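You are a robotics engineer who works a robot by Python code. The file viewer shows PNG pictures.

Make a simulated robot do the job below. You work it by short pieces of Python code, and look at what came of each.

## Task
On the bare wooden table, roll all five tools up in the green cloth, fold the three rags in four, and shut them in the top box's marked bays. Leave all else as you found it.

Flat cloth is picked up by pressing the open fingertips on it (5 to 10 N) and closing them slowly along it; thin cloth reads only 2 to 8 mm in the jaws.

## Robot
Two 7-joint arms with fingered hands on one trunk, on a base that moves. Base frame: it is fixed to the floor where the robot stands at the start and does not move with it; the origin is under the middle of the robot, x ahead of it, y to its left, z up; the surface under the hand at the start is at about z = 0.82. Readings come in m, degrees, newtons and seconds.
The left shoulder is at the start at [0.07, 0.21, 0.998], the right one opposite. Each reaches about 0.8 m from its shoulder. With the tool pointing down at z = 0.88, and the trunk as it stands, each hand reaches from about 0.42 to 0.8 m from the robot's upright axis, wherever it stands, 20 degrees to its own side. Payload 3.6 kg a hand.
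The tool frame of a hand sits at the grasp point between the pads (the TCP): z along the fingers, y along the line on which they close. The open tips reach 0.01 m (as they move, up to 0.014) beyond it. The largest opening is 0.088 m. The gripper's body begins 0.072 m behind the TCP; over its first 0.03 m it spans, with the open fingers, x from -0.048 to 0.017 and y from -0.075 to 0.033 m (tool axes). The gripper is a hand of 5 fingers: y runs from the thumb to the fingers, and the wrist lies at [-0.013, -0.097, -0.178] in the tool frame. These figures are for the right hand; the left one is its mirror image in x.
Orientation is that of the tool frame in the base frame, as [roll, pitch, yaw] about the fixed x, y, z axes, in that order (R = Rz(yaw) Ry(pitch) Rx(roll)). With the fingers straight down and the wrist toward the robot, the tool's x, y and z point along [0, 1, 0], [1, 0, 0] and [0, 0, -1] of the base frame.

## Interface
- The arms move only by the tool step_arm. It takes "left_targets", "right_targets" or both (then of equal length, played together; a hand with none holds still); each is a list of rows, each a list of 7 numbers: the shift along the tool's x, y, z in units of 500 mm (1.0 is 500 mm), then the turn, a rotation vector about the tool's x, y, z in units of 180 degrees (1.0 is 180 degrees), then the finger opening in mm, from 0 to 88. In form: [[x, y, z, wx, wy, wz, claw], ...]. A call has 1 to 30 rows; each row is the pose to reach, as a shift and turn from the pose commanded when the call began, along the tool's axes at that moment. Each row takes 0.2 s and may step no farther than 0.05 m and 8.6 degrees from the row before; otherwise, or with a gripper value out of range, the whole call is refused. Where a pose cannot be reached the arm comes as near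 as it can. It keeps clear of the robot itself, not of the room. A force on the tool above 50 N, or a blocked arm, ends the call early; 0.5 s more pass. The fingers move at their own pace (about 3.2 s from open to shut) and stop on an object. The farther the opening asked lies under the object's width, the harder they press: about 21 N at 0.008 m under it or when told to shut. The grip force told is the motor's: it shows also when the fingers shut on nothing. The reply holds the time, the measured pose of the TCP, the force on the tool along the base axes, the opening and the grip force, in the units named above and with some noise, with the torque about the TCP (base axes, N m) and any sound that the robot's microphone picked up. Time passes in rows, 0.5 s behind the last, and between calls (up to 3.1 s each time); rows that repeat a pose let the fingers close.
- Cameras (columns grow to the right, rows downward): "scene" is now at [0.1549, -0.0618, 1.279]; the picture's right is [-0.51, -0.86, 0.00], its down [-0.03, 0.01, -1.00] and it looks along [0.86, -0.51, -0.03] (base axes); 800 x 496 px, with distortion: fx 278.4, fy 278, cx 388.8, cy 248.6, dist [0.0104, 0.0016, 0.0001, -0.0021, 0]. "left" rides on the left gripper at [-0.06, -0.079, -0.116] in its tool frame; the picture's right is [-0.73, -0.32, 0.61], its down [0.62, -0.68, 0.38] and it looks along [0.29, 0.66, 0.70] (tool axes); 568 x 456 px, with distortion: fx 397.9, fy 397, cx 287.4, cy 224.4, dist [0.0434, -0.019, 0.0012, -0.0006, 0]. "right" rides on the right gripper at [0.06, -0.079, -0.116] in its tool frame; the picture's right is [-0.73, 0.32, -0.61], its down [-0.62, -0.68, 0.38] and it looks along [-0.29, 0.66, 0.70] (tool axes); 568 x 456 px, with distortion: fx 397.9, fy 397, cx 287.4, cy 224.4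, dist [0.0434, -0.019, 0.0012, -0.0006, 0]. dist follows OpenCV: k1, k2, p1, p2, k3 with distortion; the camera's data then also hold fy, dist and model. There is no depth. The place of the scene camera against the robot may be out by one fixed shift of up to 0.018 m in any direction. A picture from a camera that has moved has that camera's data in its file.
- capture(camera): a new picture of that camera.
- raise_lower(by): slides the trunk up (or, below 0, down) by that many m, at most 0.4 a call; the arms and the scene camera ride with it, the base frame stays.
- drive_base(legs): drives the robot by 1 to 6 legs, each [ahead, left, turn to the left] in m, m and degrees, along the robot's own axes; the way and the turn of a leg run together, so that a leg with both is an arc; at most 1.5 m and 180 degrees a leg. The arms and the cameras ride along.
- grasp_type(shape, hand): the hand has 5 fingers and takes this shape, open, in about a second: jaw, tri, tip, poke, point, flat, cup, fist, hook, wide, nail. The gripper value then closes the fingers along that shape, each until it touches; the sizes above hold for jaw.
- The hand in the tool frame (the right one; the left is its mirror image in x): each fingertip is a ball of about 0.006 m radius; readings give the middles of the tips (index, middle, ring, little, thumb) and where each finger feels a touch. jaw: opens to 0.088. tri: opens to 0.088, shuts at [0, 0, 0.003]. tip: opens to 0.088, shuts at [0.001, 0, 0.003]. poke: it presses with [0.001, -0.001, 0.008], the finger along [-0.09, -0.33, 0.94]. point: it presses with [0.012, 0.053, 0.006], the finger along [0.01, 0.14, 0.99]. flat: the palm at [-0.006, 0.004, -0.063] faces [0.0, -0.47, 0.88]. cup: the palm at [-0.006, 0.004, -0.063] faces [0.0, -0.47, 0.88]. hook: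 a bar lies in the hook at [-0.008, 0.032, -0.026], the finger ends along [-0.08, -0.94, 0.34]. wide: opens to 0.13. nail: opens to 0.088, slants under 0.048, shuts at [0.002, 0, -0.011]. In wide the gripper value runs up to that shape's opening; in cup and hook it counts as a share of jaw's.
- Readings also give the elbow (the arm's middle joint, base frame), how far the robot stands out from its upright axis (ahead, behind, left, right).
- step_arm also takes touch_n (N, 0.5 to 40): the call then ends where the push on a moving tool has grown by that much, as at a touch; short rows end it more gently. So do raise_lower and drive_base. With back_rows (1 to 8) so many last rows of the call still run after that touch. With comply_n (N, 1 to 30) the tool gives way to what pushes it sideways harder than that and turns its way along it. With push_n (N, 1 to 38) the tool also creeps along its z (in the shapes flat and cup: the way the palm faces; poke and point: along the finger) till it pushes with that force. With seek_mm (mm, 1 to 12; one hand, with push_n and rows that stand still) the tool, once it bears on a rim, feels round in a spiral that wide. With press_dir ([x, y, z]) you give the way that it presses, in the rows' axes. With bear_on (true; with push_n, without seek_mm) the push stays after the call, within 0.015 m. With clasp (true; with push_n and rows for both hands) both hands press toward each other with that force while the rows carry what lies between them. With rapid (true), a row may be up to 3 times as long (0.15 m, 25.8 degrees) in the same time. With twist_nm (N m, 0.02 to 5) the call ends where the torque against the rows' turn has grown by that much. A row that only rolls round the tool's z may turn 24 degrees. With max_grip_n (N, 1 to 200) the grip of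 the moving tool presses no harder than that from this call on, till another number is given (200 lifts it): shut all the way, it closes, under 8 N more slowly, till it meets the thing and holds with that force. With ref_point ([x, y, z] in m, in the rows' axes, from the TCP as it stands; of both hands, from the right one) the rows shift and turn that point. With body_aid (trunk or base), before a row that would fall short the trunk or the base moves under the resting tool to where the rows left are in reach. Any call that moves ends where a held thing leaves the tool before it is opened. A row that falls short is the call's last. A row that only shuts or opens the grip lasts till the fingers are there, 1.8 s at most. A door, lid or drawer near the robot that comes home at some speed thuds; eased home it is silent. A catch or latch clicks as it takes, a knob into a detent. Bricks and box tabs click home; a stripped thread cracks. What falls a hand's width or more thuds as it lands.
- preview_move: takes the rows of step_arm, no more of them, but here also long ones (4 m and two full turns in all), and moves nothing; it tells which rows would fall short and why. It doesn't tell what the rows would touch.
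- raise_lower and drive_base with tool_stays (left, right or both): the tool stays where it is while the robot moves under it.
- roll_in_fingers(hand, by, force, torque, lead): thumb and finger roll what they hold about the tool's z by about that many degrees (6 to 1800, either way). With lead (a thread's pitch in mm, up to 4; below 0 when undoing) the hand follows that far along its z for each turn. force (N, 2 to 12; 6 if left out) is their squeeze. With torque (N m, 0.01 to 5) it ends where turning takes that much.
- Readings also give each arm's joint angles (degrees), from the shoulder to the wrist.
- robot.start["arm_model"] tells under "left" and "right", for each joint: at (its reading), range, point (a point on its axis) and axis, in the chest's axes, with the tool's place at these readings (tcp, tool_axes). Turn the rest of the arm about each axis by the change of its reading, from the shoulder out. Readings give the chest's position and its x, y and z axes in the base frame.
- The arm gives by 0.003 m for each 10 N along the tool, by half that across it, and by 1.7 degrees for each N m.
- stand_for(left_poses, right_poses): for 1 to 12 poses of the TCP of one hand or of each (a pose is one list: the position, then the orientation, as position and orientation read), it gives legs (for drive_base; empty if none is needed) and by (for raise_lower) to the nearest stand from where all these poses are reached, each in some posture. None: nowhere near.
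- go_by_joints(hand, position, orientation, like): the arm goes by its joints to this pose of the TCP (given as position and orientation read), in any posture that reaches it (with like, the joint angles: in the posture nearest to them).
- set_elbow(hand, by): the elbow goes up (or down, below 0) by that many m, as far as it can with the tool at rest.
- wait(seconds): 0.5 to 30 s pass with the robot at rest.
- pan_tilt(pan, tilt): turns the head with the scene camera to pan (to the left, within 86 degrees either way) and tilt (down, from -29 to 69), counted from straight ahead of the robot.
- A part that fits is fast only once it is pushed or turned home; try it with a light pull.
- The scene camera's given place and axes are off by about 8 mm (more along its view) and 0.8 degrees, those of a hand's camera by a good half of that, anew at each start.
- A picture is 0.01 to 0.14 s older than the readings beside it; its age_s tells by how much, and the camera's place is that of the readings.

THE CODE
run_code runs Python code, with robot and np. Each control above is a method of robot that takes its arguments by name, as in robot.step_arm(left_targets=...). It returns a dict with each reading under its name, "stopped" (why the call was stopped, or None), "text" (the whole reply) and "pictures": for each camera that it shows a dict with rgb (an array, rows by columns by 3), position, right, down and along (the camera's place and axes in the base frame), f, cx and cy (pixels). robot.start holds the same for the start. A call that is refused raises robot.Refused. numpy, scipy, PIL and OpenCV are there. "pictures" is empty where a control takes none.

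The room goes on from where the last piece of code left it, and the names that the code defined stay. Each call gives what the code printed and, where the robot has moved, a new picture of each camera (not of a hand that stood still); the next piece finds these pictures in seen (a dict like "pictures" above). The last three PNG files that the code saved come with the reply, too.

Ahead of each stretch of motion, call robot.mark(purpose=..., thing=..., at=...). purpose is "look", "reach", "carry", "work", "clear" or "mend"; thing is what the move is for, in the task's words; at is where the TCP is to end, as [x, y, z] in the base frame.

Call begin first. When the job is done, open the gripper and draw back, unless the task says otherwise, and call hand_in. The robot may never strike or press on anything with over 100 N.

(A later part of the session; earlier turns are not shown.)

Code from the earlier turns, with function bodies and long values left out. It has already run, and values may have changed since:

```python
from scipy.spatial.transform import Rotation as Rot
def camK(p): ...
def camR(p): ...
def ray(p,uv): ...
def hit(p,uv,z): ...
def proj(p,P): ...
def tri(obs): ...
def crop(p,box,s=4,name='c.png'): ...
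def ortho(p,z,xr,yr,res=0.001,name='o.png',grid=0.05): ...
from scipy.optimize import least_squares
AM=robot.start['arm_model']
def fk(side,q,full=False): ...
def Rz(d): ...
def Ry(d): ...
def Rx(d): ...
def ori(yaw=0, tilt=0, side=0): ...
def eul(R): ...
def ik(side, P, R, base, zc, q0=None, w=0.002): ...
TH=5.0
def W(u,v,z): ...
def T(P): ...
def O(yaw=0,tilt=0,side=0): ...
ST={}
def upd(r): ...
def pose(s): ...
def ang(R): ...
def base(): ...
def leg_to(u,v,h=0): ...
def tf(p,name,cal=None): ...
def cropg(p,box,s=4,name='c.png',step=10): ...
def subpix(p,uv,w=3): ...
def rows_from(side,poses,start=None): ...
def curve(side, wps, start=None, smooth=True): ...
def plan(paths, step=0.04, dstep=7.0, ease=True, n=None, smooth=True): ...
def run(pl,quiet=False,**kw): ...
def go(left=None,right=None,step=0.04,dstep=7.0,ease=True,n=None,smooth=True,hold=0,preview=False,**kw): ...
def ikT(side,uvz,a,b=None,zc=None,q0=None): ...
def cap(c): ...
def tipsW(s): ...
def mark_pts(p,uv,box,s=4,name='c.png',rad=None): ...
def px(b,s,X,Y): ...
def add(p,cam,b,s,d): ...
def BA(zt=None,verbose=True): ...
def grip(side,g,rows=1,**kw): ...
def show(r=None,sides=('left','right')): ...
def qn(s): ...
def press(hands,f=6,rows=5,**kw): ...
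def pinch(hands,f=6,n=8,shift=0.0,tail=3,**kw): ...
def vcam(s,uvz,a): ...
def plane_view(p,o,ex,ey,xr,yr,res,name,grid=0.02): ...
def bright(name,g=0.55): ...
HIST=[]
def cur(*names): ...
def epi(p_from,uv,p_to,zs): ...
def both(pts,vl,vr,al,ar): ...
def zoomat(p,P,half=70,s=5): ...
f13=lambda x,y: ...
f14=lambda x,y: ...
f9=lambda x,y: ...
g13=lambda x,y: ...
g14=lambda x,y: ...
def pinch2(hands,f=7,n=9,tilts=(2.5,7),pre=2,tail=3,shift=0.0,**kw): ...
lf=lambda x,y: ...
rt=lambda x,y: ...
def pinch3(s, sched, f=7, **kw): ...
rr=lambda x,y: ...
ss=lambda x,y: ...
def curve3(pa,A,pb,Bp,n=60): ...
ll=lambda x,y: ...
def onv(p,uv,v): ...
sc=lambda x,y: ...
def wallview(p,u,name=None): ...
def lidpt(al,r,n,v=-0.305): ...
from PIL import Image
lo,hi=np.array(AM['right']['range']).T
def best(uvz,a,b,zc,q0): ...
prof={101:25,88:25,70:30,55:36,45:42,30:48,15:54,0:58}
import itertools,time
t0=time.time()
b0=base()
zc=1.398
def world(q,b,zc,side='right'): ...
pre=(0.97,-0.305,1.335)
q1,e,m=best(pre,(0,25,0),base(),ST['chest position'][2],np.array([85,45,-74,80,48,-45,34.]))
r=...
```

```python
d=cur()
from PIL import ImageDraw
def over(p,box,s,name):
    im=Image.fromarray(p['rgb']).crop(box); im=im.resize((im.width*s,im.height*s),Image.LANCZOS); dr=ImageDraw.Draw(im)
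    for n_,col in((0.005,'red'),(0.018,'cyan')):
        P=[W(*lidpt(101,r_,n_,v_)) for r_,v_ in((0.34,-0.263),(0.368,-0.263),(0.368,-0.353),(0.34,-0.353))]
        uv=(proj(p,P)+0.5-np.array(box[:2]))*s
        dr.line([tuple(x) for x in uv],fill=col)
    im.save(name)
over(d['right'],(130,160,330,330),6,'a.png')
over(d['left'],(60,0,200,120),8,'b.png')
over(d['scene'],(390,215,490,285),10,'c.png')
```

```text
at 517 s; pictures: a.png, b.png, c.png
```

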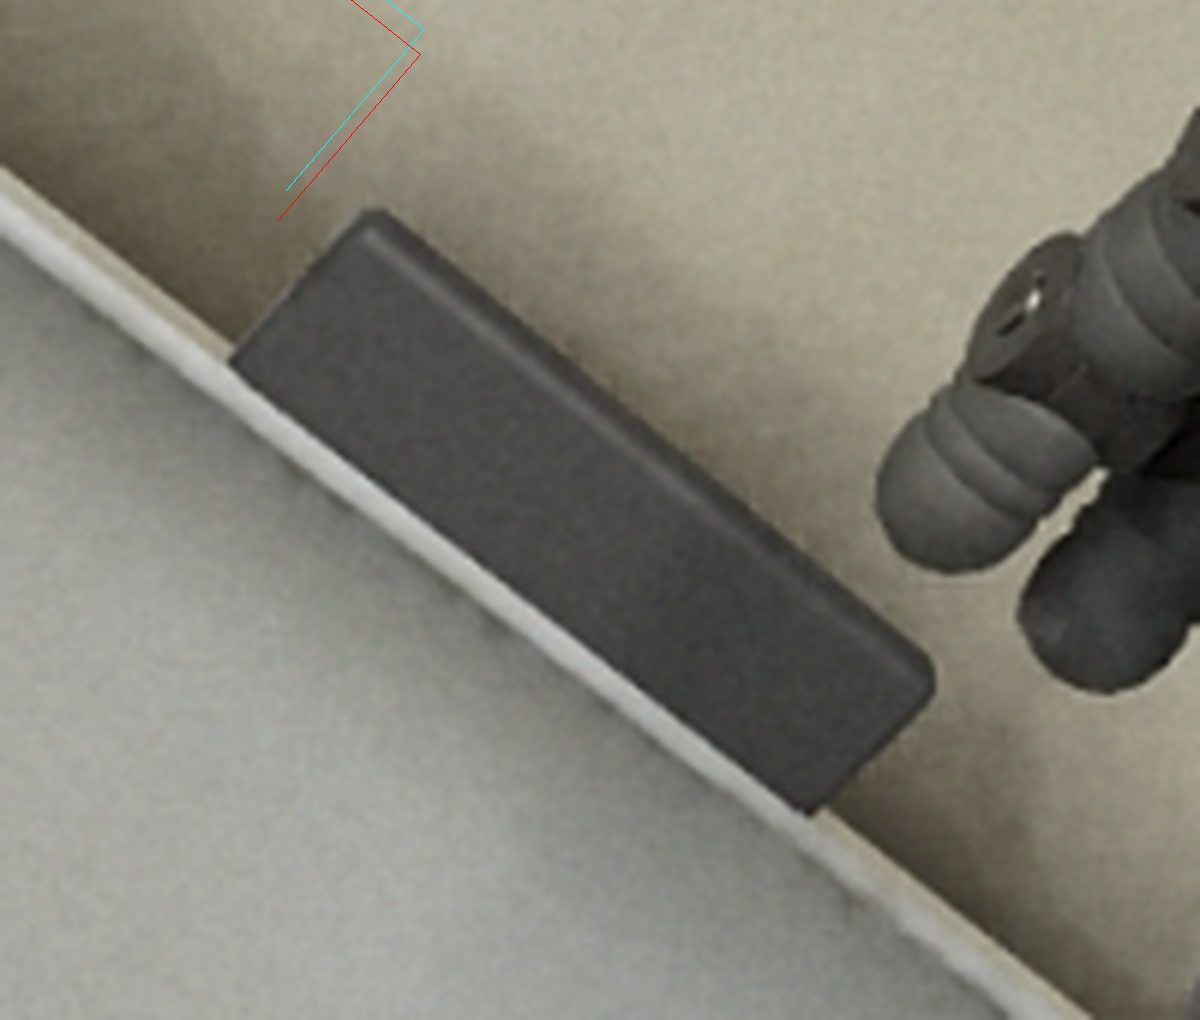

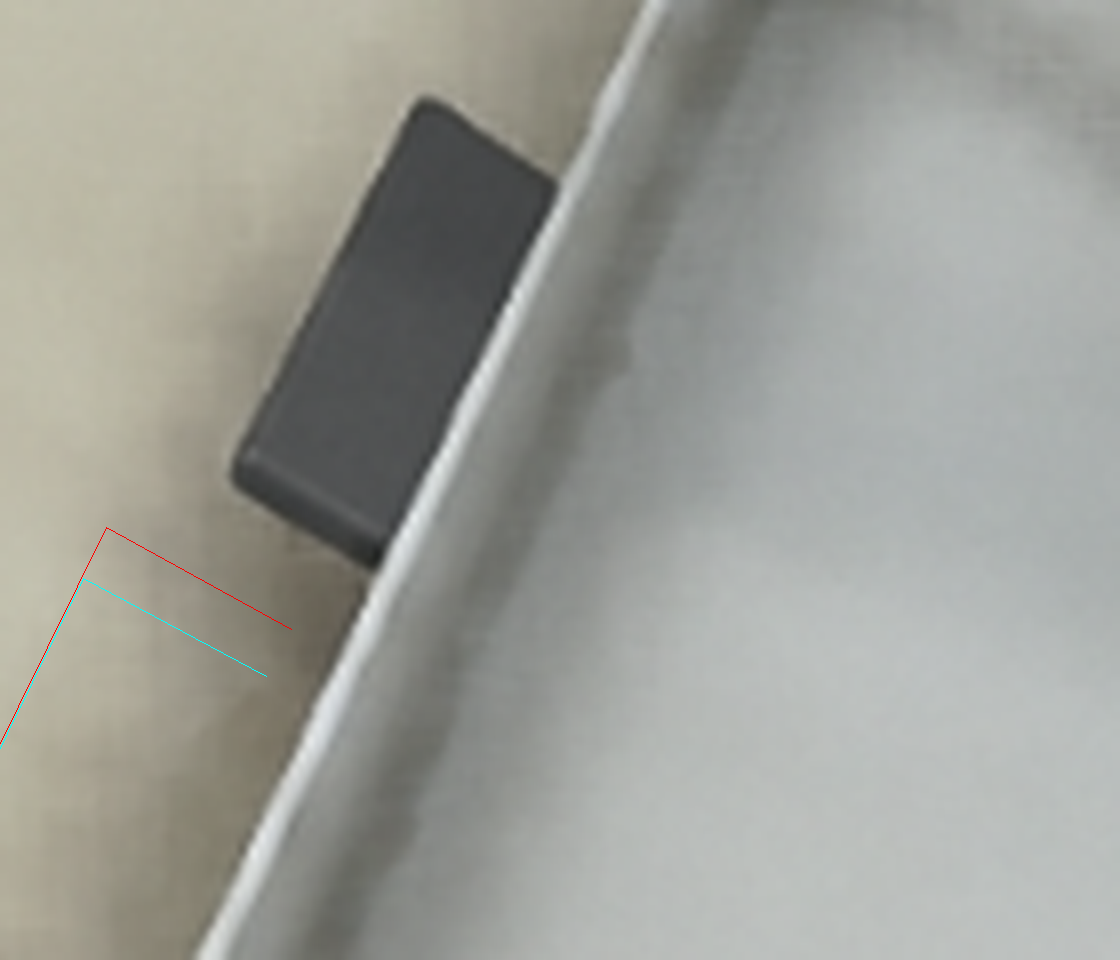

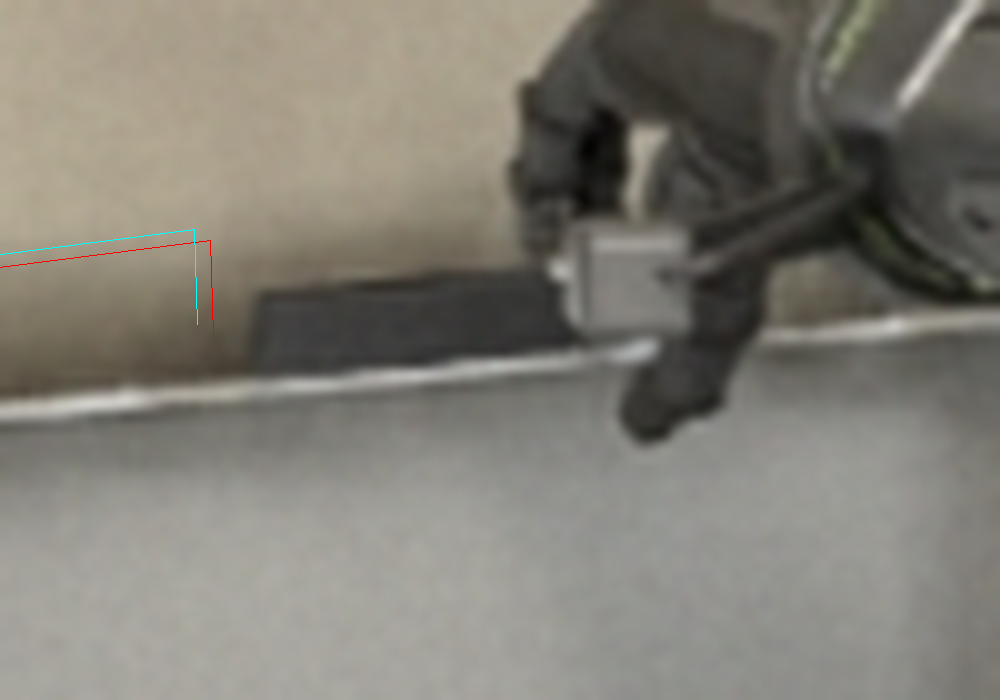

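```python
def over(p,box,s,name,al=101):
    im=Image.fromarray(p['rgb']).crop(box); im=im.resize((im.width*s,im.height*s),Image.LANCZOS); dr=ImageDraw.Draw(im)
    for n_,col in((0.005,'red'),(0.018,'cyan')):
        P=[lidpt(al,r_,n_,v_) for r_,v_ in((0.34,-0.263),(0.368,-0.263),(0.368,-0.353),(0.34,-0.353))]
        uv=(proj(p,P)+0.5-np.array(box[:2]))*s
        dr.line([tuple(x) for x in uv],fill=col)
    im.save(name)
over(d['right'],(130,160,330,330),6,'a.png')
over(d['left'],(60,0,200,120),8,'b.png')
R_=lambda x,y:(130+x/6-.5,160+y/6-.5); L_=lambda x,y:(60+x/8-.5,y/8-.5); S_=lambda x,y:(390+x/10-.5,215+y/10-.5)
print('top left front',tri([(d['right'],R_(368,228)),(d['left'],L_(245,452))]))
print('top right front',tri([(d['right'],R_(932,690)),(d['left'],L_(425,92))]))
print('top left back',tri([(d['right'],R_(374,204)),(d['left'],L_(226,478)),(d['scene'],S_(258,292))]))
print('base left',tri([(d['right'],R_(230,360)),(d['left'],L_(397,535))]))
print('base right',tri([(d['right'],R_(810,816)),(d['left'],L_(560,185))]))
```

```text
top left front (array([ 1.096, -0.263,  1.278]), [[0.5, -1.4], [1.0, 0.1]])
top right front (array([ 1.099, -0.353,  1.276]), [[0.5, -2.2], [1.4, -0.0]])
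top left back (array([ 1.104, -0.263,  1.277]), [[2.0, -1.2], [0.7, -0.2], [-0.4, 0.4]])
base left (array([ 1.089, -0.261,  1.256]), [[0.2, -0.7], [0.4, -0.0]])
base right (array([ 1.095, -0.353,  1.253]), [[0.5, -2.5], [1.5, -0.1]])
at 517 s; pictures: a.png, b.png
```

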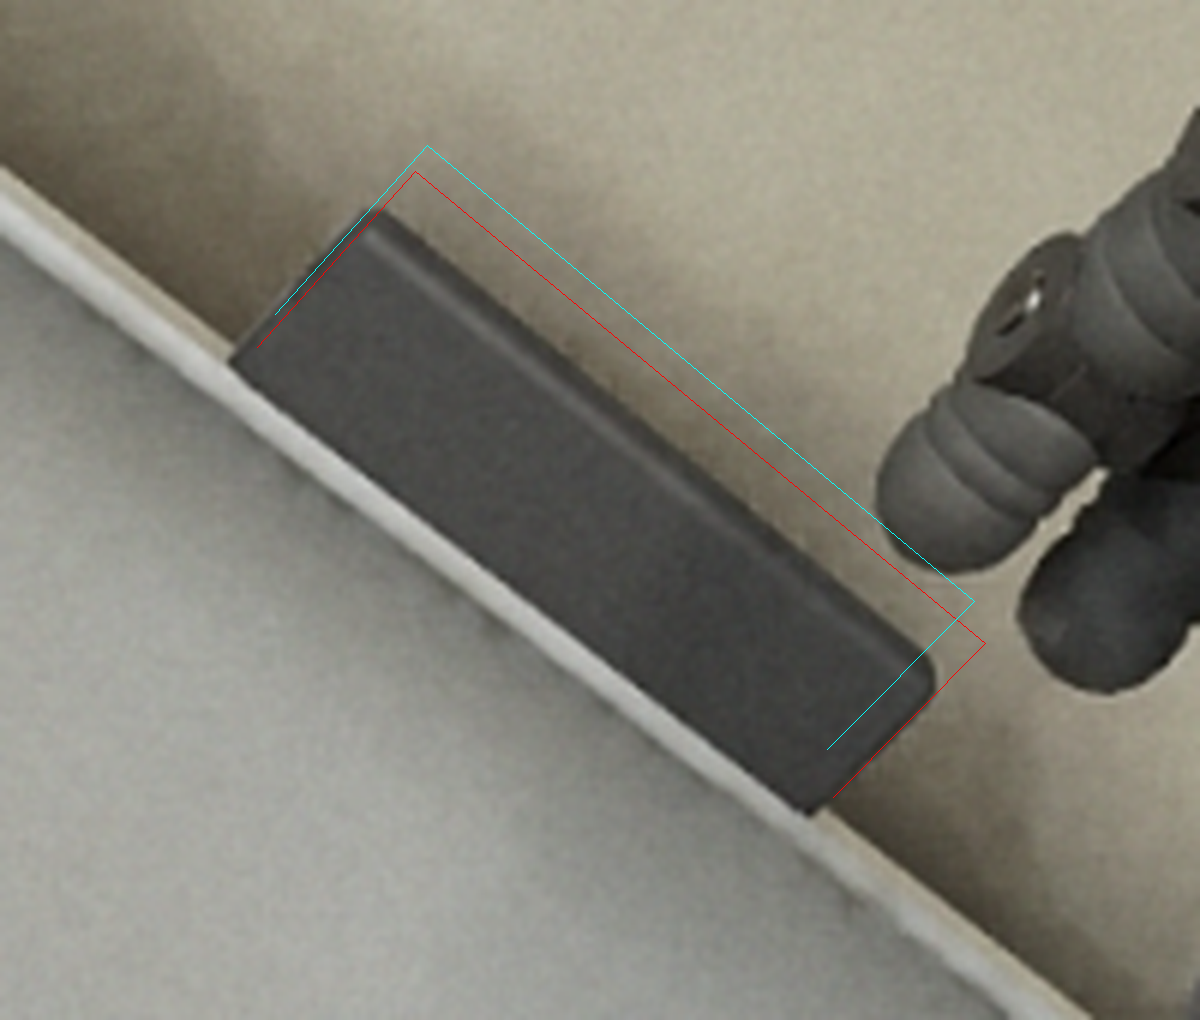

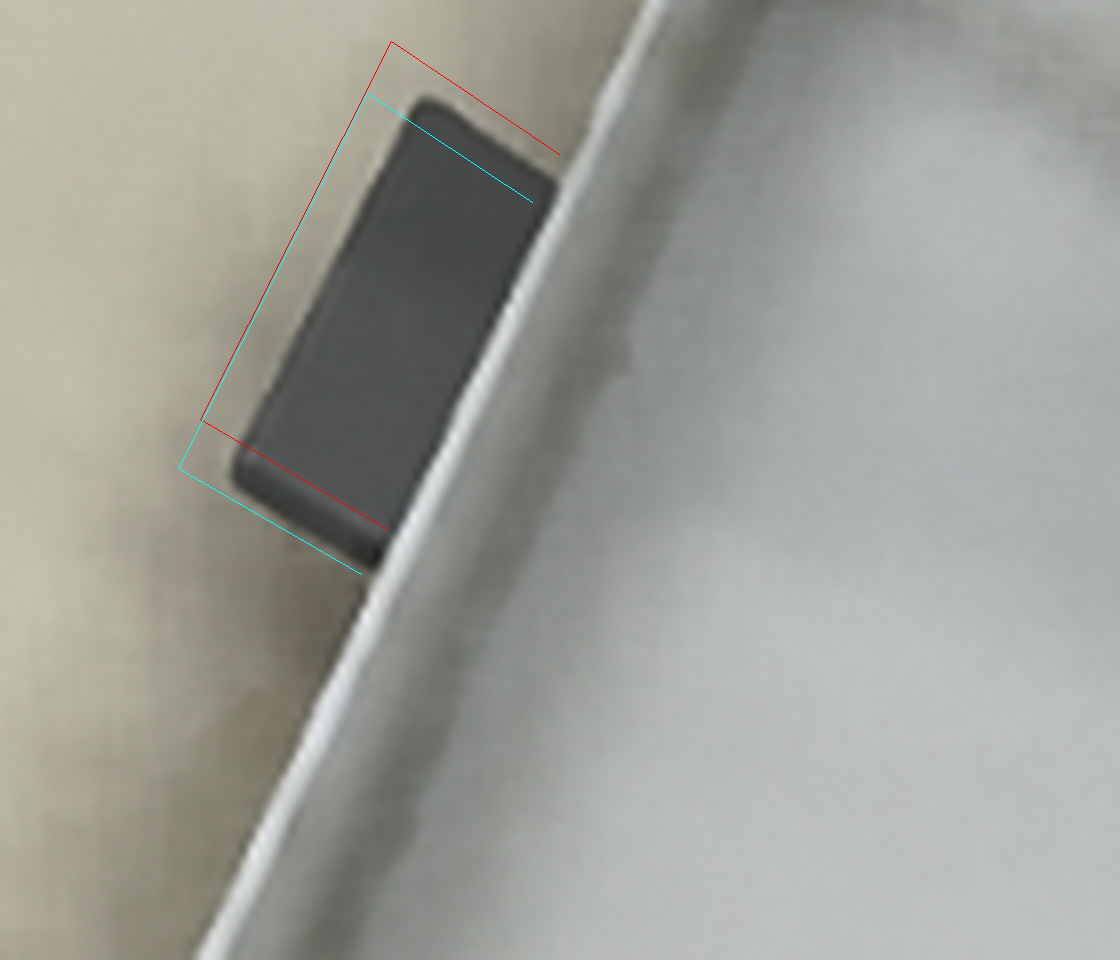

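```python
HG=np.array([1.0213,0.922]); VT=-0.308
print(lidpt(101,0.351,0.011,VT))
go(right=[((1.06,VT,1.315),(0,25,0),38),((1.090,VT,1.290),(0,25,0),38)],preview=True)
r=go(right=[((1.06,VT,1.315),(0,25,0),38),((1.090,VT,1.290),(0,25,0),38)],step=0.025)
print(np.round([T(x) for x in tipsW('right')],4))
d=cur(); crop(d['left'],(30,0,260,180),6,'b.png'); crop(d['right'],(100,60,500,440),3,'a.png')
```

```text
[ 1.099 -0.308  1.264]
5 rows; every row is in reach
right fingertips at the last pose, as now bent (base frame): [[1.136, -0.203, 1.298], [1.137, -0.217, 1.298], [1.089, -0.235, 1.33], [1.087, -0.244, 1.334], [1.088, -0.214, 1.277]]
right uvz [1.0897, -0.3074, 1.2896] ang [ 0.2 24.8 -0.1] w 0.0389 g 0.0 F [-0.6, 0.0, -2.2] q [86, 31, -76, 46, 58, -37, 25]
[[ 1.115 -0.3    1.298]
 [ 1.114 -0.315  1.298]
 [ 1.066 -0.328  1.329]
 [ 1.062 -0.338  1.334]
 [ 1.067 -0.307  1.277]]
at 519 s; pictures: scene, right, b.png, a.png
```

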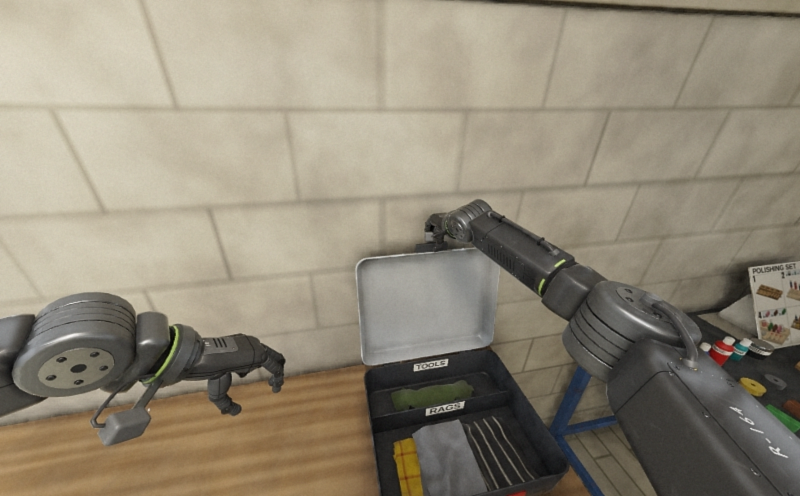

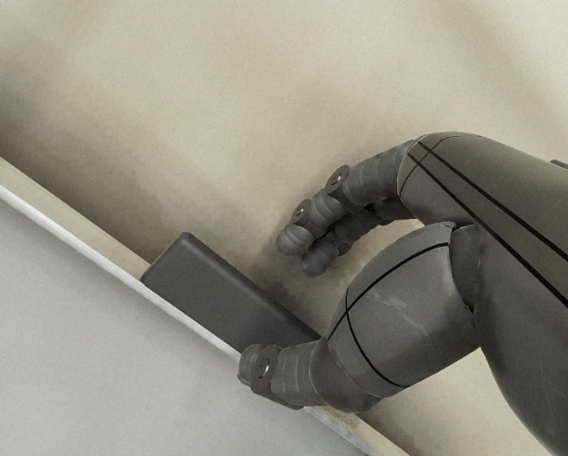

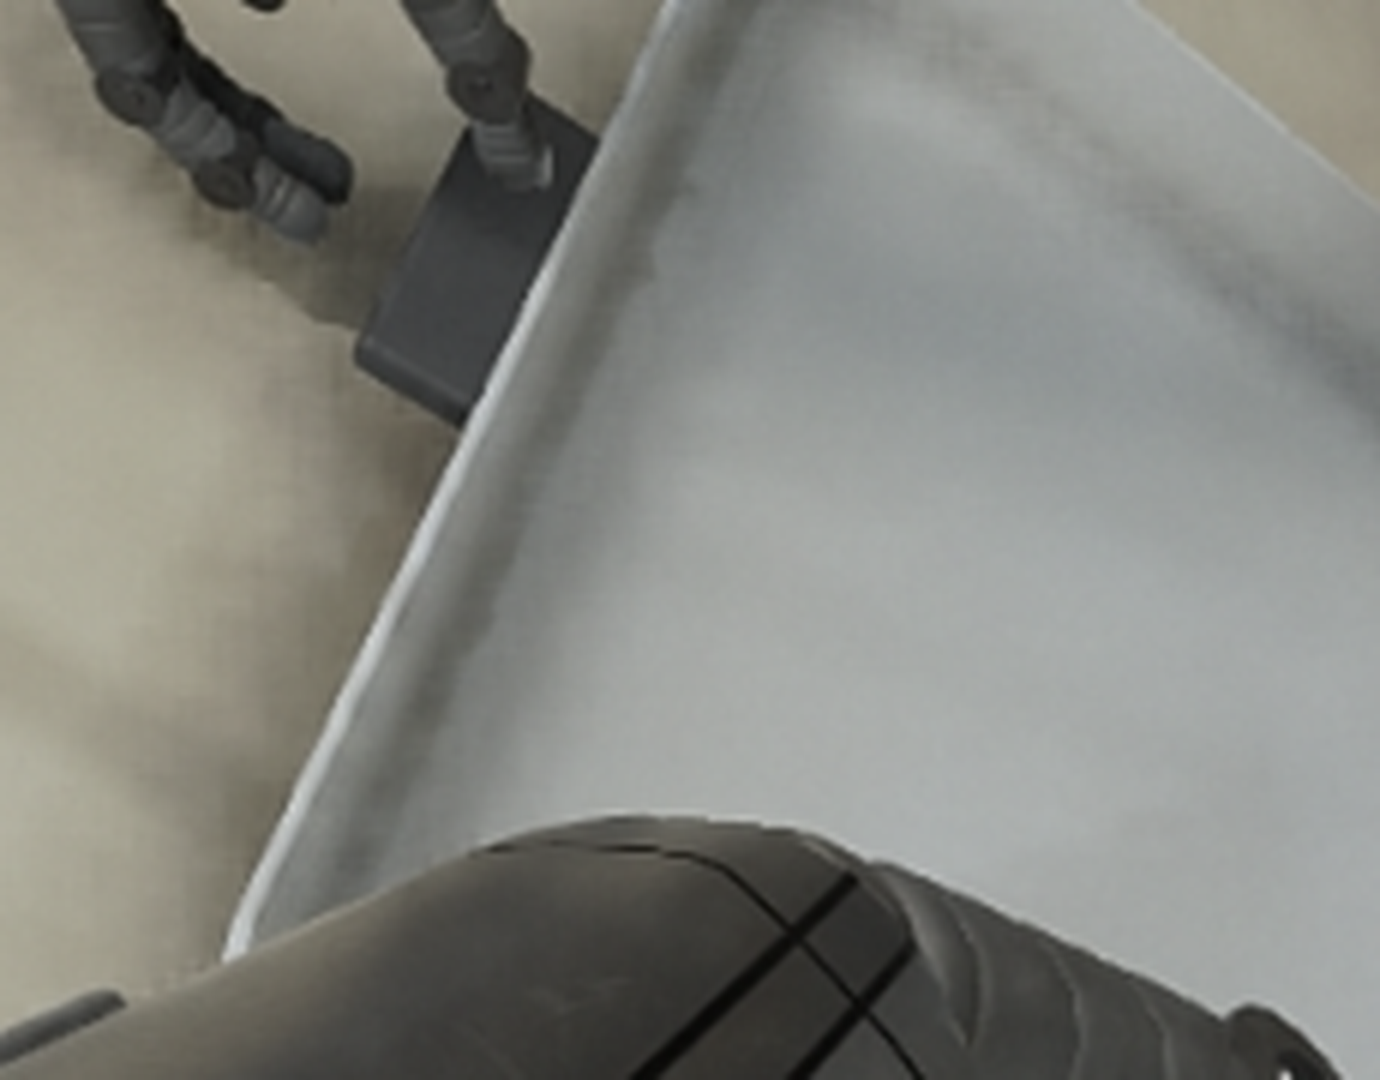

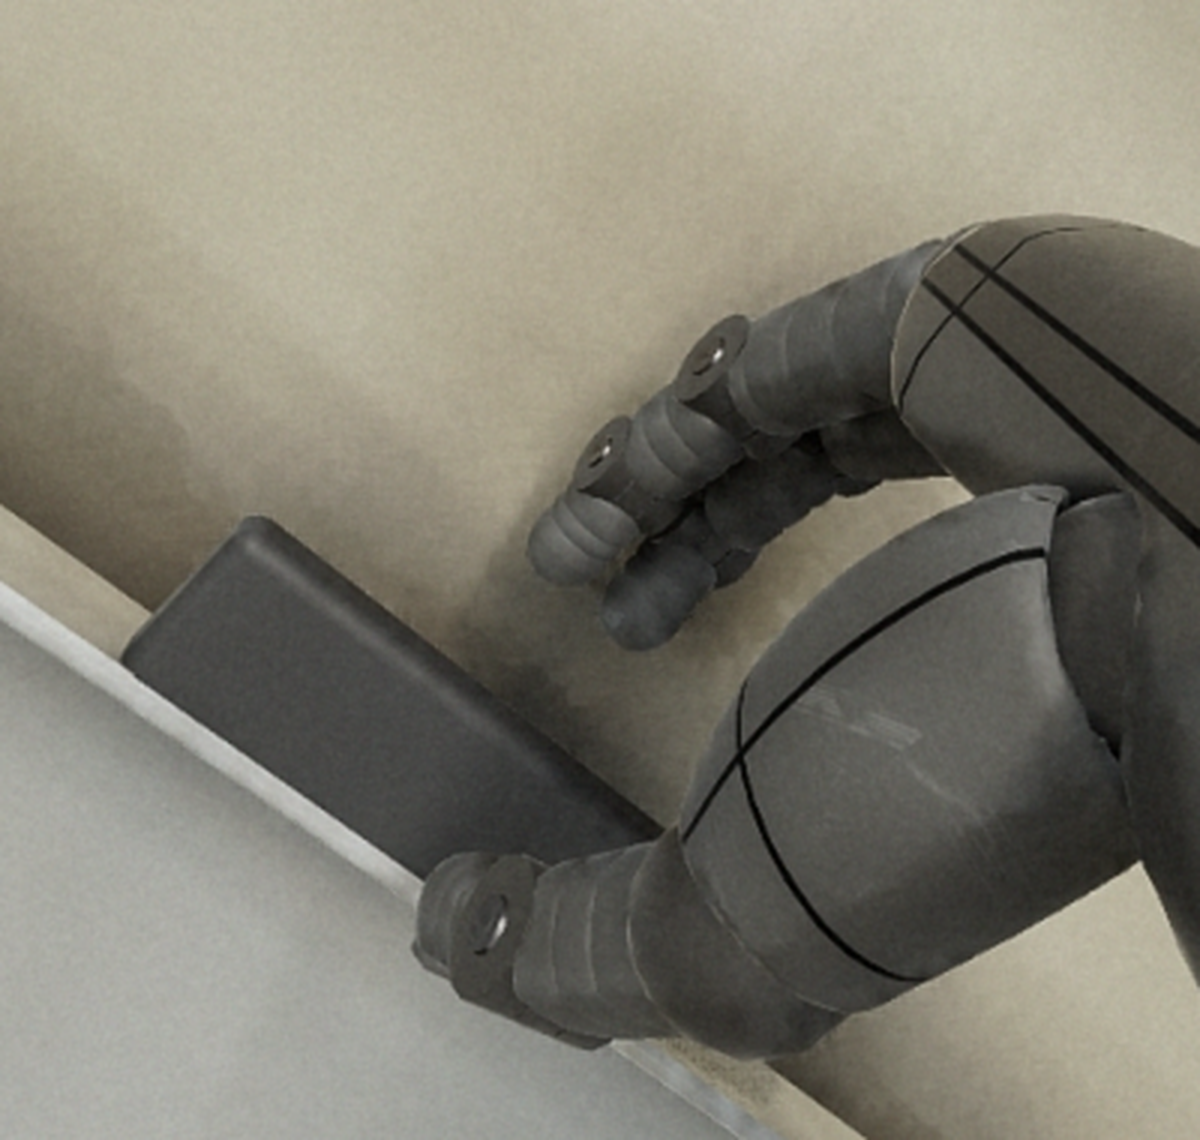

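```python
d1=HIST[-2]; d2=HIST[-1]
R2=lambda x,y:(100+x/3-.5,60+y/3-.5); L2=lambda x,y:(30+x/6-.5,y/6-.5)
print('top left front',tri([(d1['right'],R_(368,228)),(d2['right'],R2(245,545)),(d2['left'],L2(368,345))]))
print('top left front RR',tri([(d1['right'],R_(368,228)),(d2['right'],R2(245,545))]))
print('top left back',tri([(d1['right'],R_(374,204)),(d2['right'],R2(254,513)),(d2['left'],L2(352,362))]))
print('base left',tri([(d1['right'],R_(230,360)),(d2['right'],R2(122,662)),(d2['left'],L2(478,405))]))
print('index tip',tri([(d2['right'],R2(565,548)),(d2['left'],L2(302,218))]))
print('thumb tip',tri([(d2['right'],R2(450,915)),(d2['left'],L2(523,168))]))
print('index dip',tri([(d2['right'],R2(600,453)),(d2['left'],L2(232,185))]))
print('index pip',tri([(d2['right'],R2(712,357)),(d2['left'],L2(138,97))]))
print('thumb ip',tri([(d2['right'],R2(490,920)),(d2['left'],L2(482,85))]))
```

```text
top left front (array([ 1.097, -0.264,  1.276]), [[0.3, 0.3], [0.1, -4.4], [1.4, -0.1]])
top left front RR (array([ 1.083, -0.263,  1.283]), [[0.5, 0.2], [-1.0, -0.2]])
top left back (array([ 1.103, -0.263,  1.276]), [[0.6, -0.2], [-0.2, -3.1], [1.3, -0.0]])
base left (array([ 1.09 , -0.262,  1.256]), [[0.4, 0.3], [-0.5, -3.6], [1.0, -0.2]])
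index tip (array([ 1.123, -0.303,  1.293]), [[0.5, -2.1], [0.9, -0.0]])
thumb tip (array([ 1.071, -0.307,  1.27 ]), [[-1.0, -7.2], [1.7, -1.0]])
index dip (array([ 1.121, -0.296,  1.307]), [[-0.2, 0.6], [-0.2, -0.1]])
index pip (array([ 1.116, -0.295,  1.329]), [[-1.3, 2.0], [-0.9, -0.4]])
thumb ip (array([ 1.054, -0.301,  1.287]), [[-1.1, -7.0], [1.5, -0.9]])
at 519 s; pictures: none, as the robot has not moved
```

```python
HG=np.array([1.021,0.927])
r=go(right=[((1.090,VT,1.263),(0,25,0),38)],step=0.012,touch_n=5,max_grip_n=8)
print(r.get('right_touch'))
if not r['stopped']:
    robot.mark(purpose='work',thing="shut the top box's lid",at=W(*lidpt(0,0.354,0.011,VT)).tolist())
    r=go(right=[(lidpt(96,0.349,0.006,VT),(0,24,0),27),(lidpt(88,0.354,0.011,VT),(0,22,0),15)],step=0.014,hold=1)
    print(r.get('right_touch'))
print(np.round([T(x) for x in tipsW('right')],4))
d=cur(); crop(d['left'],(30,0,260,180),6,'b.png'); crop(d['right'],(100,60,500,440),3,'a.png')
```

```text
right uvz [1.0897, -0.3085, 1.263] ang [ 0.1 24.8 -0.1] w 0.0389 g 0.0 F [-0.5, -0.1, -2.0] q [84, 31, -76, 46, 56, -35, 26]
None
right uvz [1.019, -0.3081, 1.2808] ang [-0.3 22.1  0.5] w 0.0145 g 1.0 F [0.1, 0.0, -1.9] q [84, 46, -78, 75, 49, -47, 42]
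   touch [None, [-0.0075, 0.0067, 0.0013], None, None, None]
[None, [-0.0075, 0.0067, 0.0013], None, None, None]
[[ 1.031 -0.302  1.283]
 [ 1.031 -0.315  1.282]
 [ 0.995 -0.329  1.327]
 [ 0.992 -0.34   1.332]
 [ 1.009 -0.307  1.276]]
at 524 s; pictures: scene, right, b.png, a.png
```

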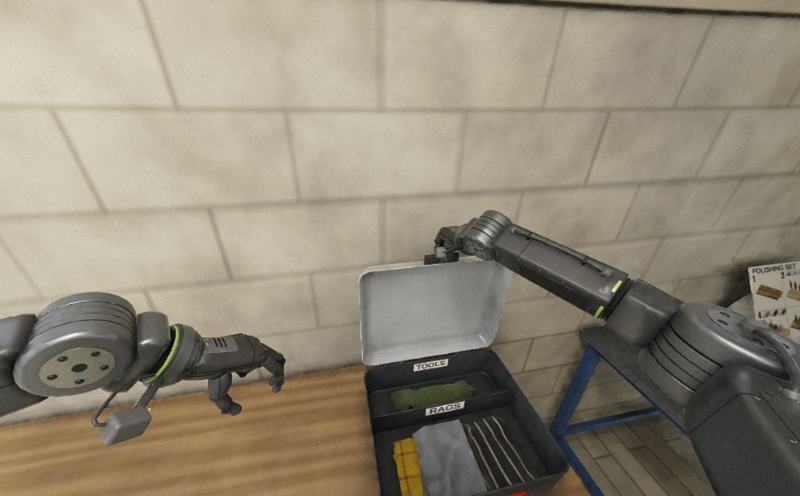

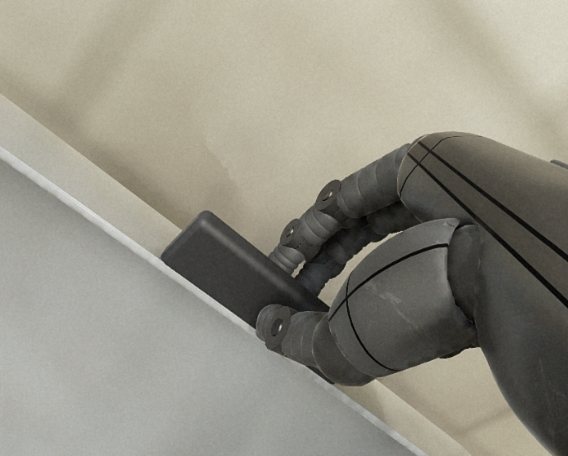

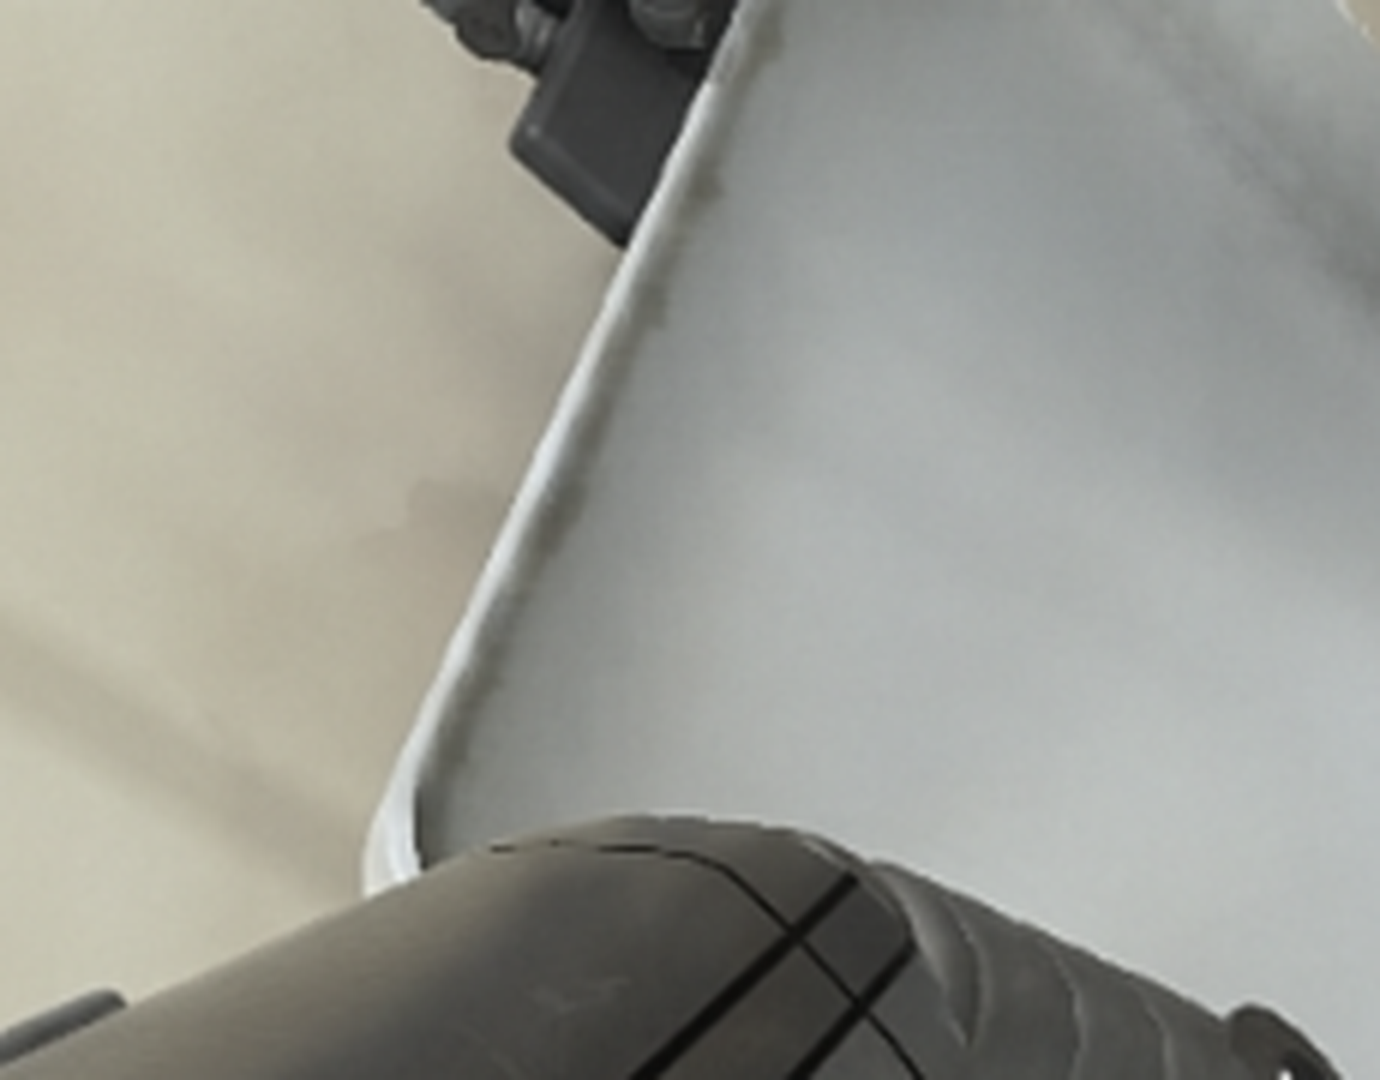

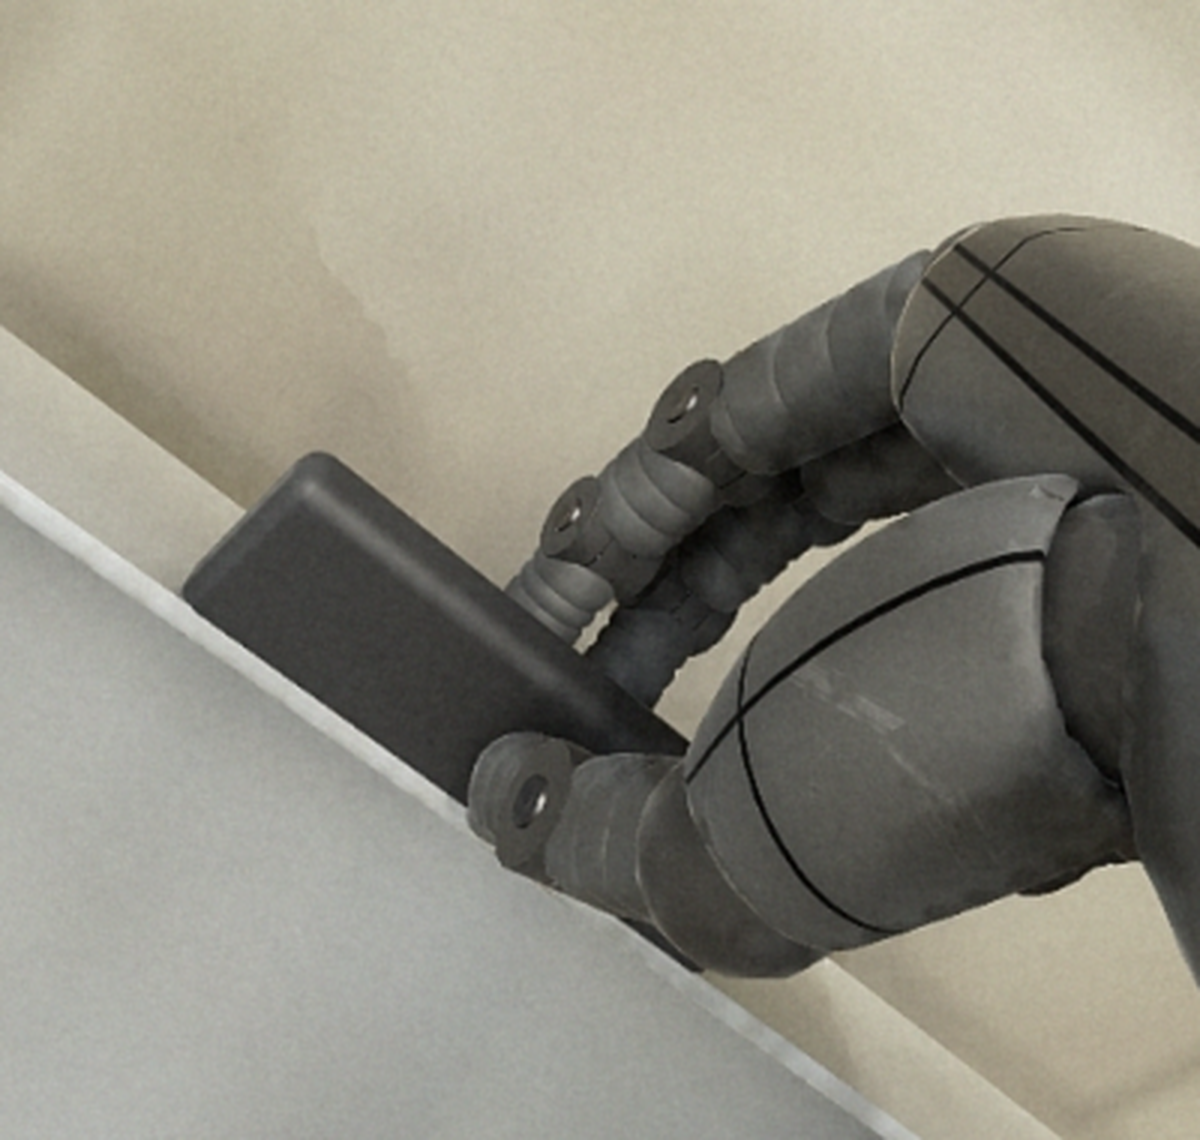

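```python
def tiltof(al): return float(np.interp(al,[0,15,30,45,55,70,88],[62,57,50,42,36,28,22]))
def arc(a0,a1,g=12,r_=0.354,k=None):
    k=k or max(2,int(abs(a0-a1)/4))
    return [(lidpt(al,r_,0.011,VT),(0,tiltof(al),0),g) for al in np.linspace(a0,a1,k+1)[1:]]
rr=go(right=arc(88,0),step=0.025,preview=True)
rr=go(right=arc(88,45),step=0.025,preview=True)
```

```text
23 rows; every row is in reach
right fingertips at the last pose, as now bent (base frame): [[0.701, -0.242, 0.946], [0.702, -0.255, 0.946], [0.646, -0.274, 0.957], [0.643, -0.285, 0.958], [0.689, -0.249, 0.928]]
12 rows; every row is in reach
right fingertips at the last pose, as now bent (base frame): [[0.814, -0.231, 1.19], [0.815, -0.245, 1.19], [0.766, -0.263, 1.22], [0.763, -0.273, 1.223], [0.797, -0.238, 1.177]]
at 524 s; pictures: scene
```

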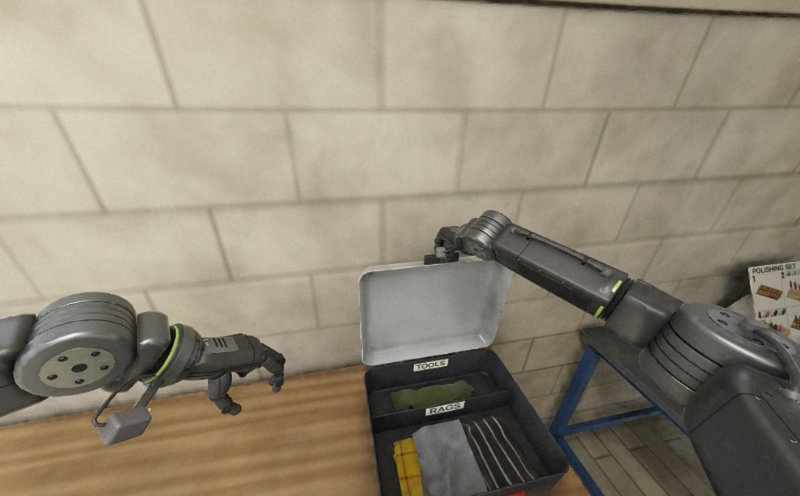

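```python
r=go(right=arc(88,40),step=0.022)
print(r.get('right_touch'))
print(np.round([T(x) for x in tipsW('right')],4))
d=cur(); crop(d['right'],(100,60,500,440),3,'a.png'); crop(d['left'],(0,0,568,456),2,'b.png')
```

```text
right uvz [0.7574, -0.3087, 1.1621] ang [ 0.2 44.9 -0.2] w 0.0117 g 0.0 F [-1.1, -0.6, -5.1] q [43, 82, -83, 135, -39, -59, 111]
   touch [None, None, None, None, [-0.0001, -0.0075, 0.0018]]
[None, None, None, None, [-0.0001, -0.0075, 0.0018]]
[[ 0.767 -0.302  1.169]
 [ 0.768 -0.316  1.168]
 [ 0.72  -0.329  1.192]
 [ 0.717 -0.34   1.194]
 [ 0.75  -0.309  1.151]]
at 528 s; pictures: scene, right, a.png, b.png
```

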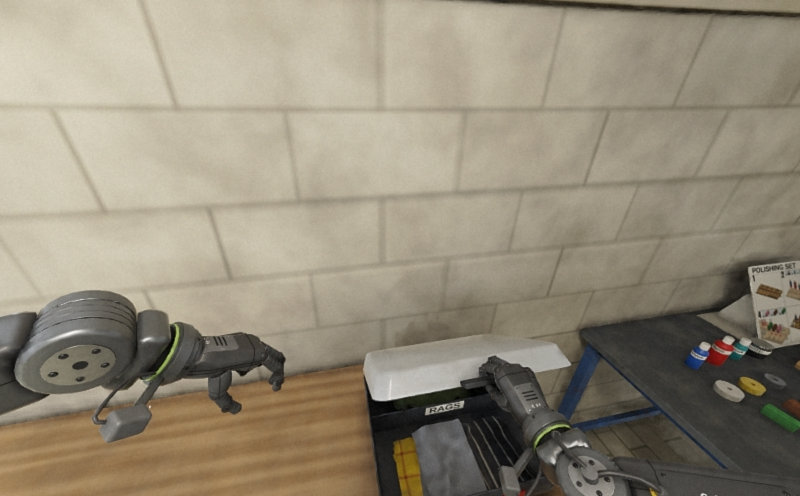

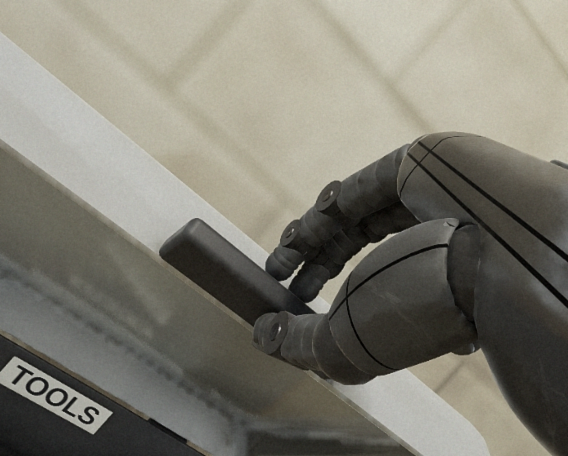

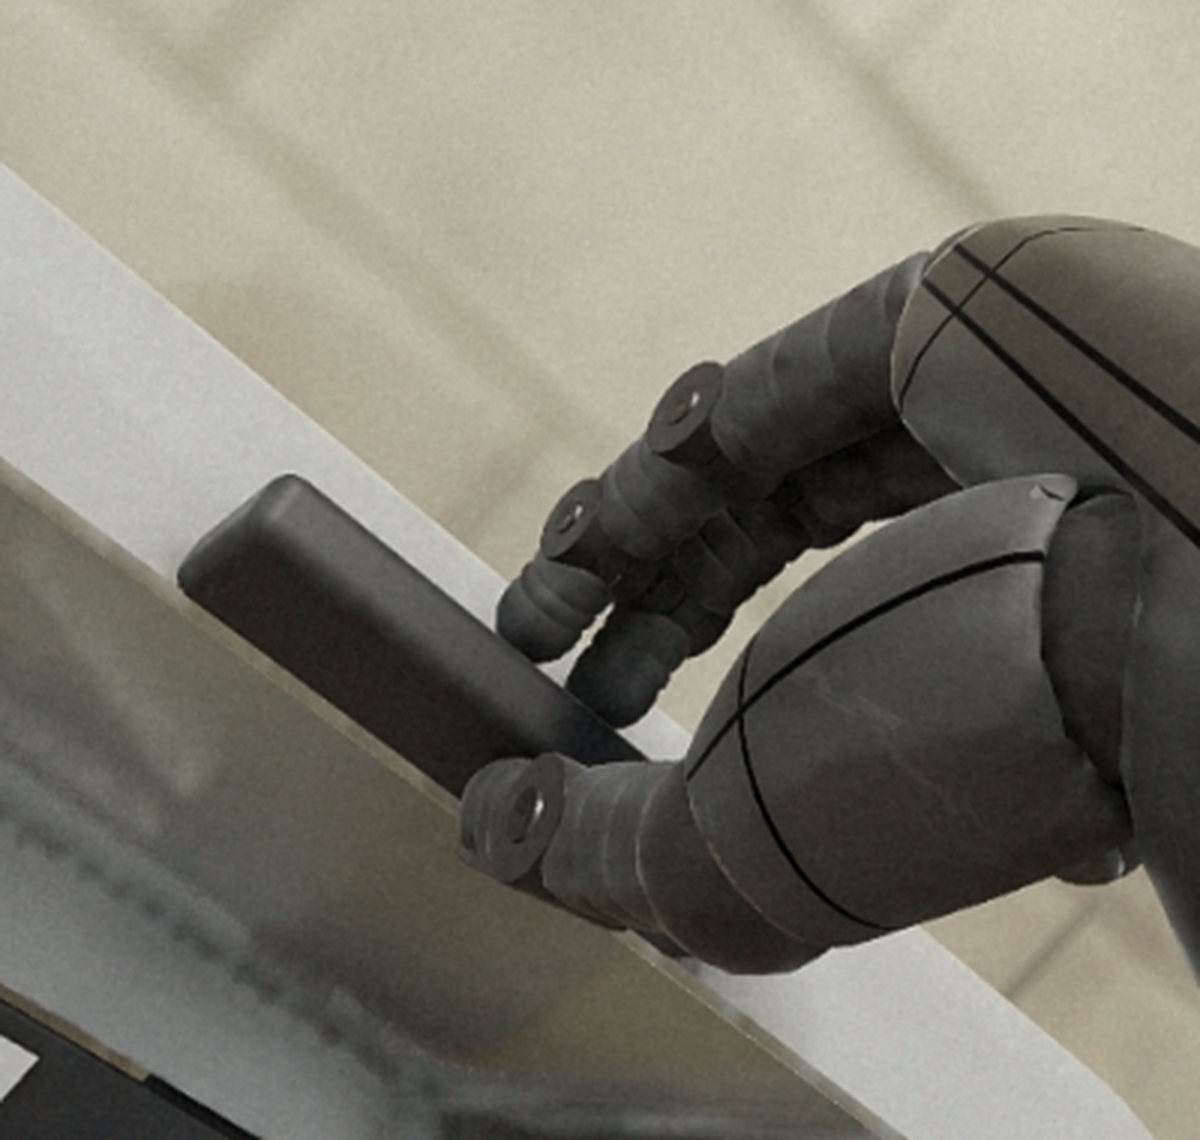

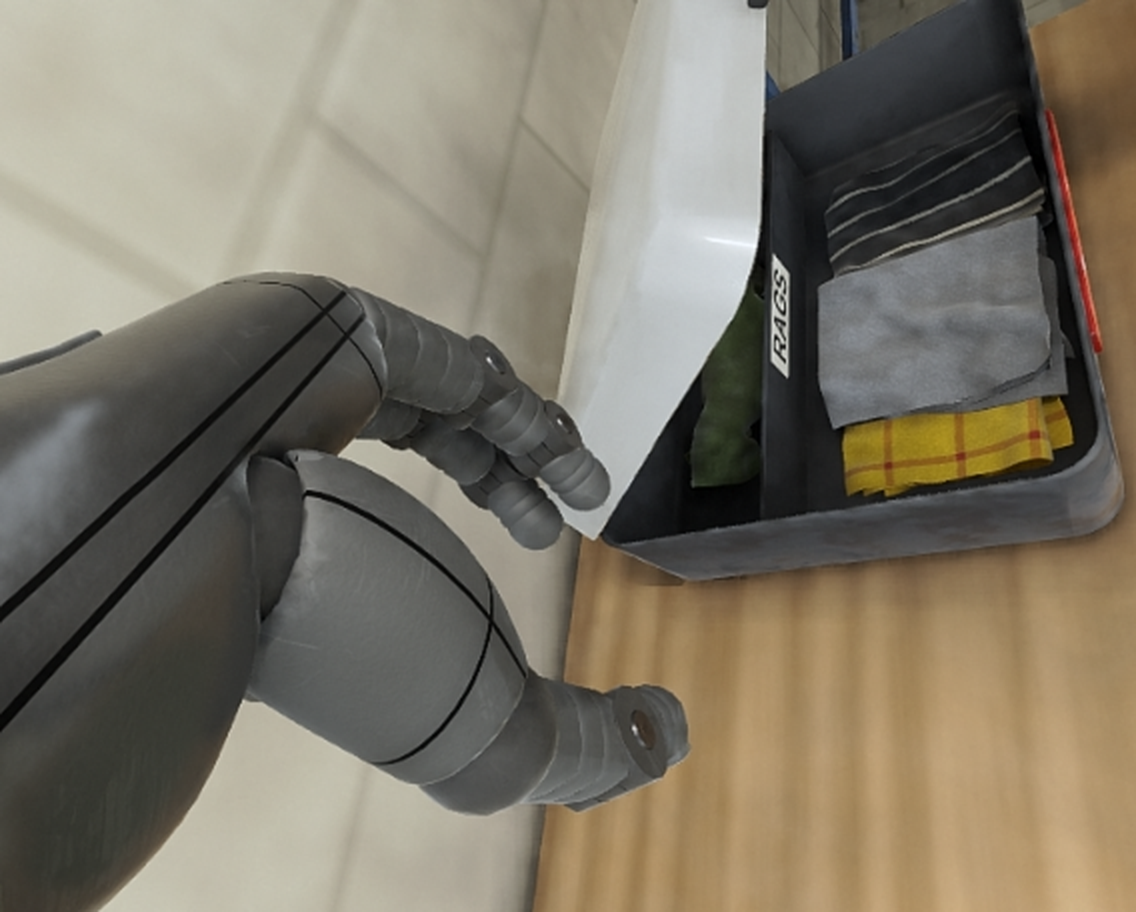

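```python
def onv(p,uv,v):
    dd=ray(p,uv)[0]; o=np.array(p['position']); return o+dd*(v-o[1])/dd[1]
def pol(P): 
    x=np.array([P[0],P[2]])-HG; return np.round([np.hypot(*x),np.degrees(np.arctan2(x[1],-x[0]))],4)
# outer edge line of tab (upper silhouette) & left corner
for nm,dd,c,b_ in (('88',HIST[-2],R2(318,455),R2(184,595)),('40',HIST[-1],R2(290,478),R2(178,580))):
    for v_ in (-0.263,-0.266):
        P=onv(dd['right'],c,v_); Q=onv(dd['right'],b_,v_); print(nm,v_,np.round(P,4),pol(P),np.round(Q,4),pol(Q))
print('thumb',pol(T(tipsW('right')[4])),'index',pol(T(tipsW('right')[0])))
r=upd(robot.pan_tilt(pan=-22,tilt=52))
go(right=arc(40,3),step=0.02,preview=True)
```

```text
88 -0.263 [ 1.017 -0.263  1.288] [ 0.361 89.422] [ 1.017 -0.263  1.261] [ 0.334 89.337]
88 -0.266 [ 1.039 -0.266  1.275] [ 0.348 93.013] [ 1.039 -0.266  1.243] [ 0.316 93.269]
40 -0.263 [ 0.755 -0.263  1.163] [ 0.356 41.557] [ 0.773 -0.263  1.141] [ 0.327 40.77 ]
40 -0.266 [ 0.782 -0.266  1.159] [ 0.333 44.058] [ 0.804 -0.266  1.132] [ 0.298 43.319]
thumb [ 0.351 39.616] index [ 0.35  43.608]
13 rows; every row is in reach
right fingertips at the last pose, as now bent (base frame): [[0.7, -0.24, 0.966], [0.702, -0.254, 0.966], [0.65, -0.272, 0.974], [0.646, -0.283, 0.976], [0.688, -0.248, 0.944]]
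at 529 s; pictures: scene
```

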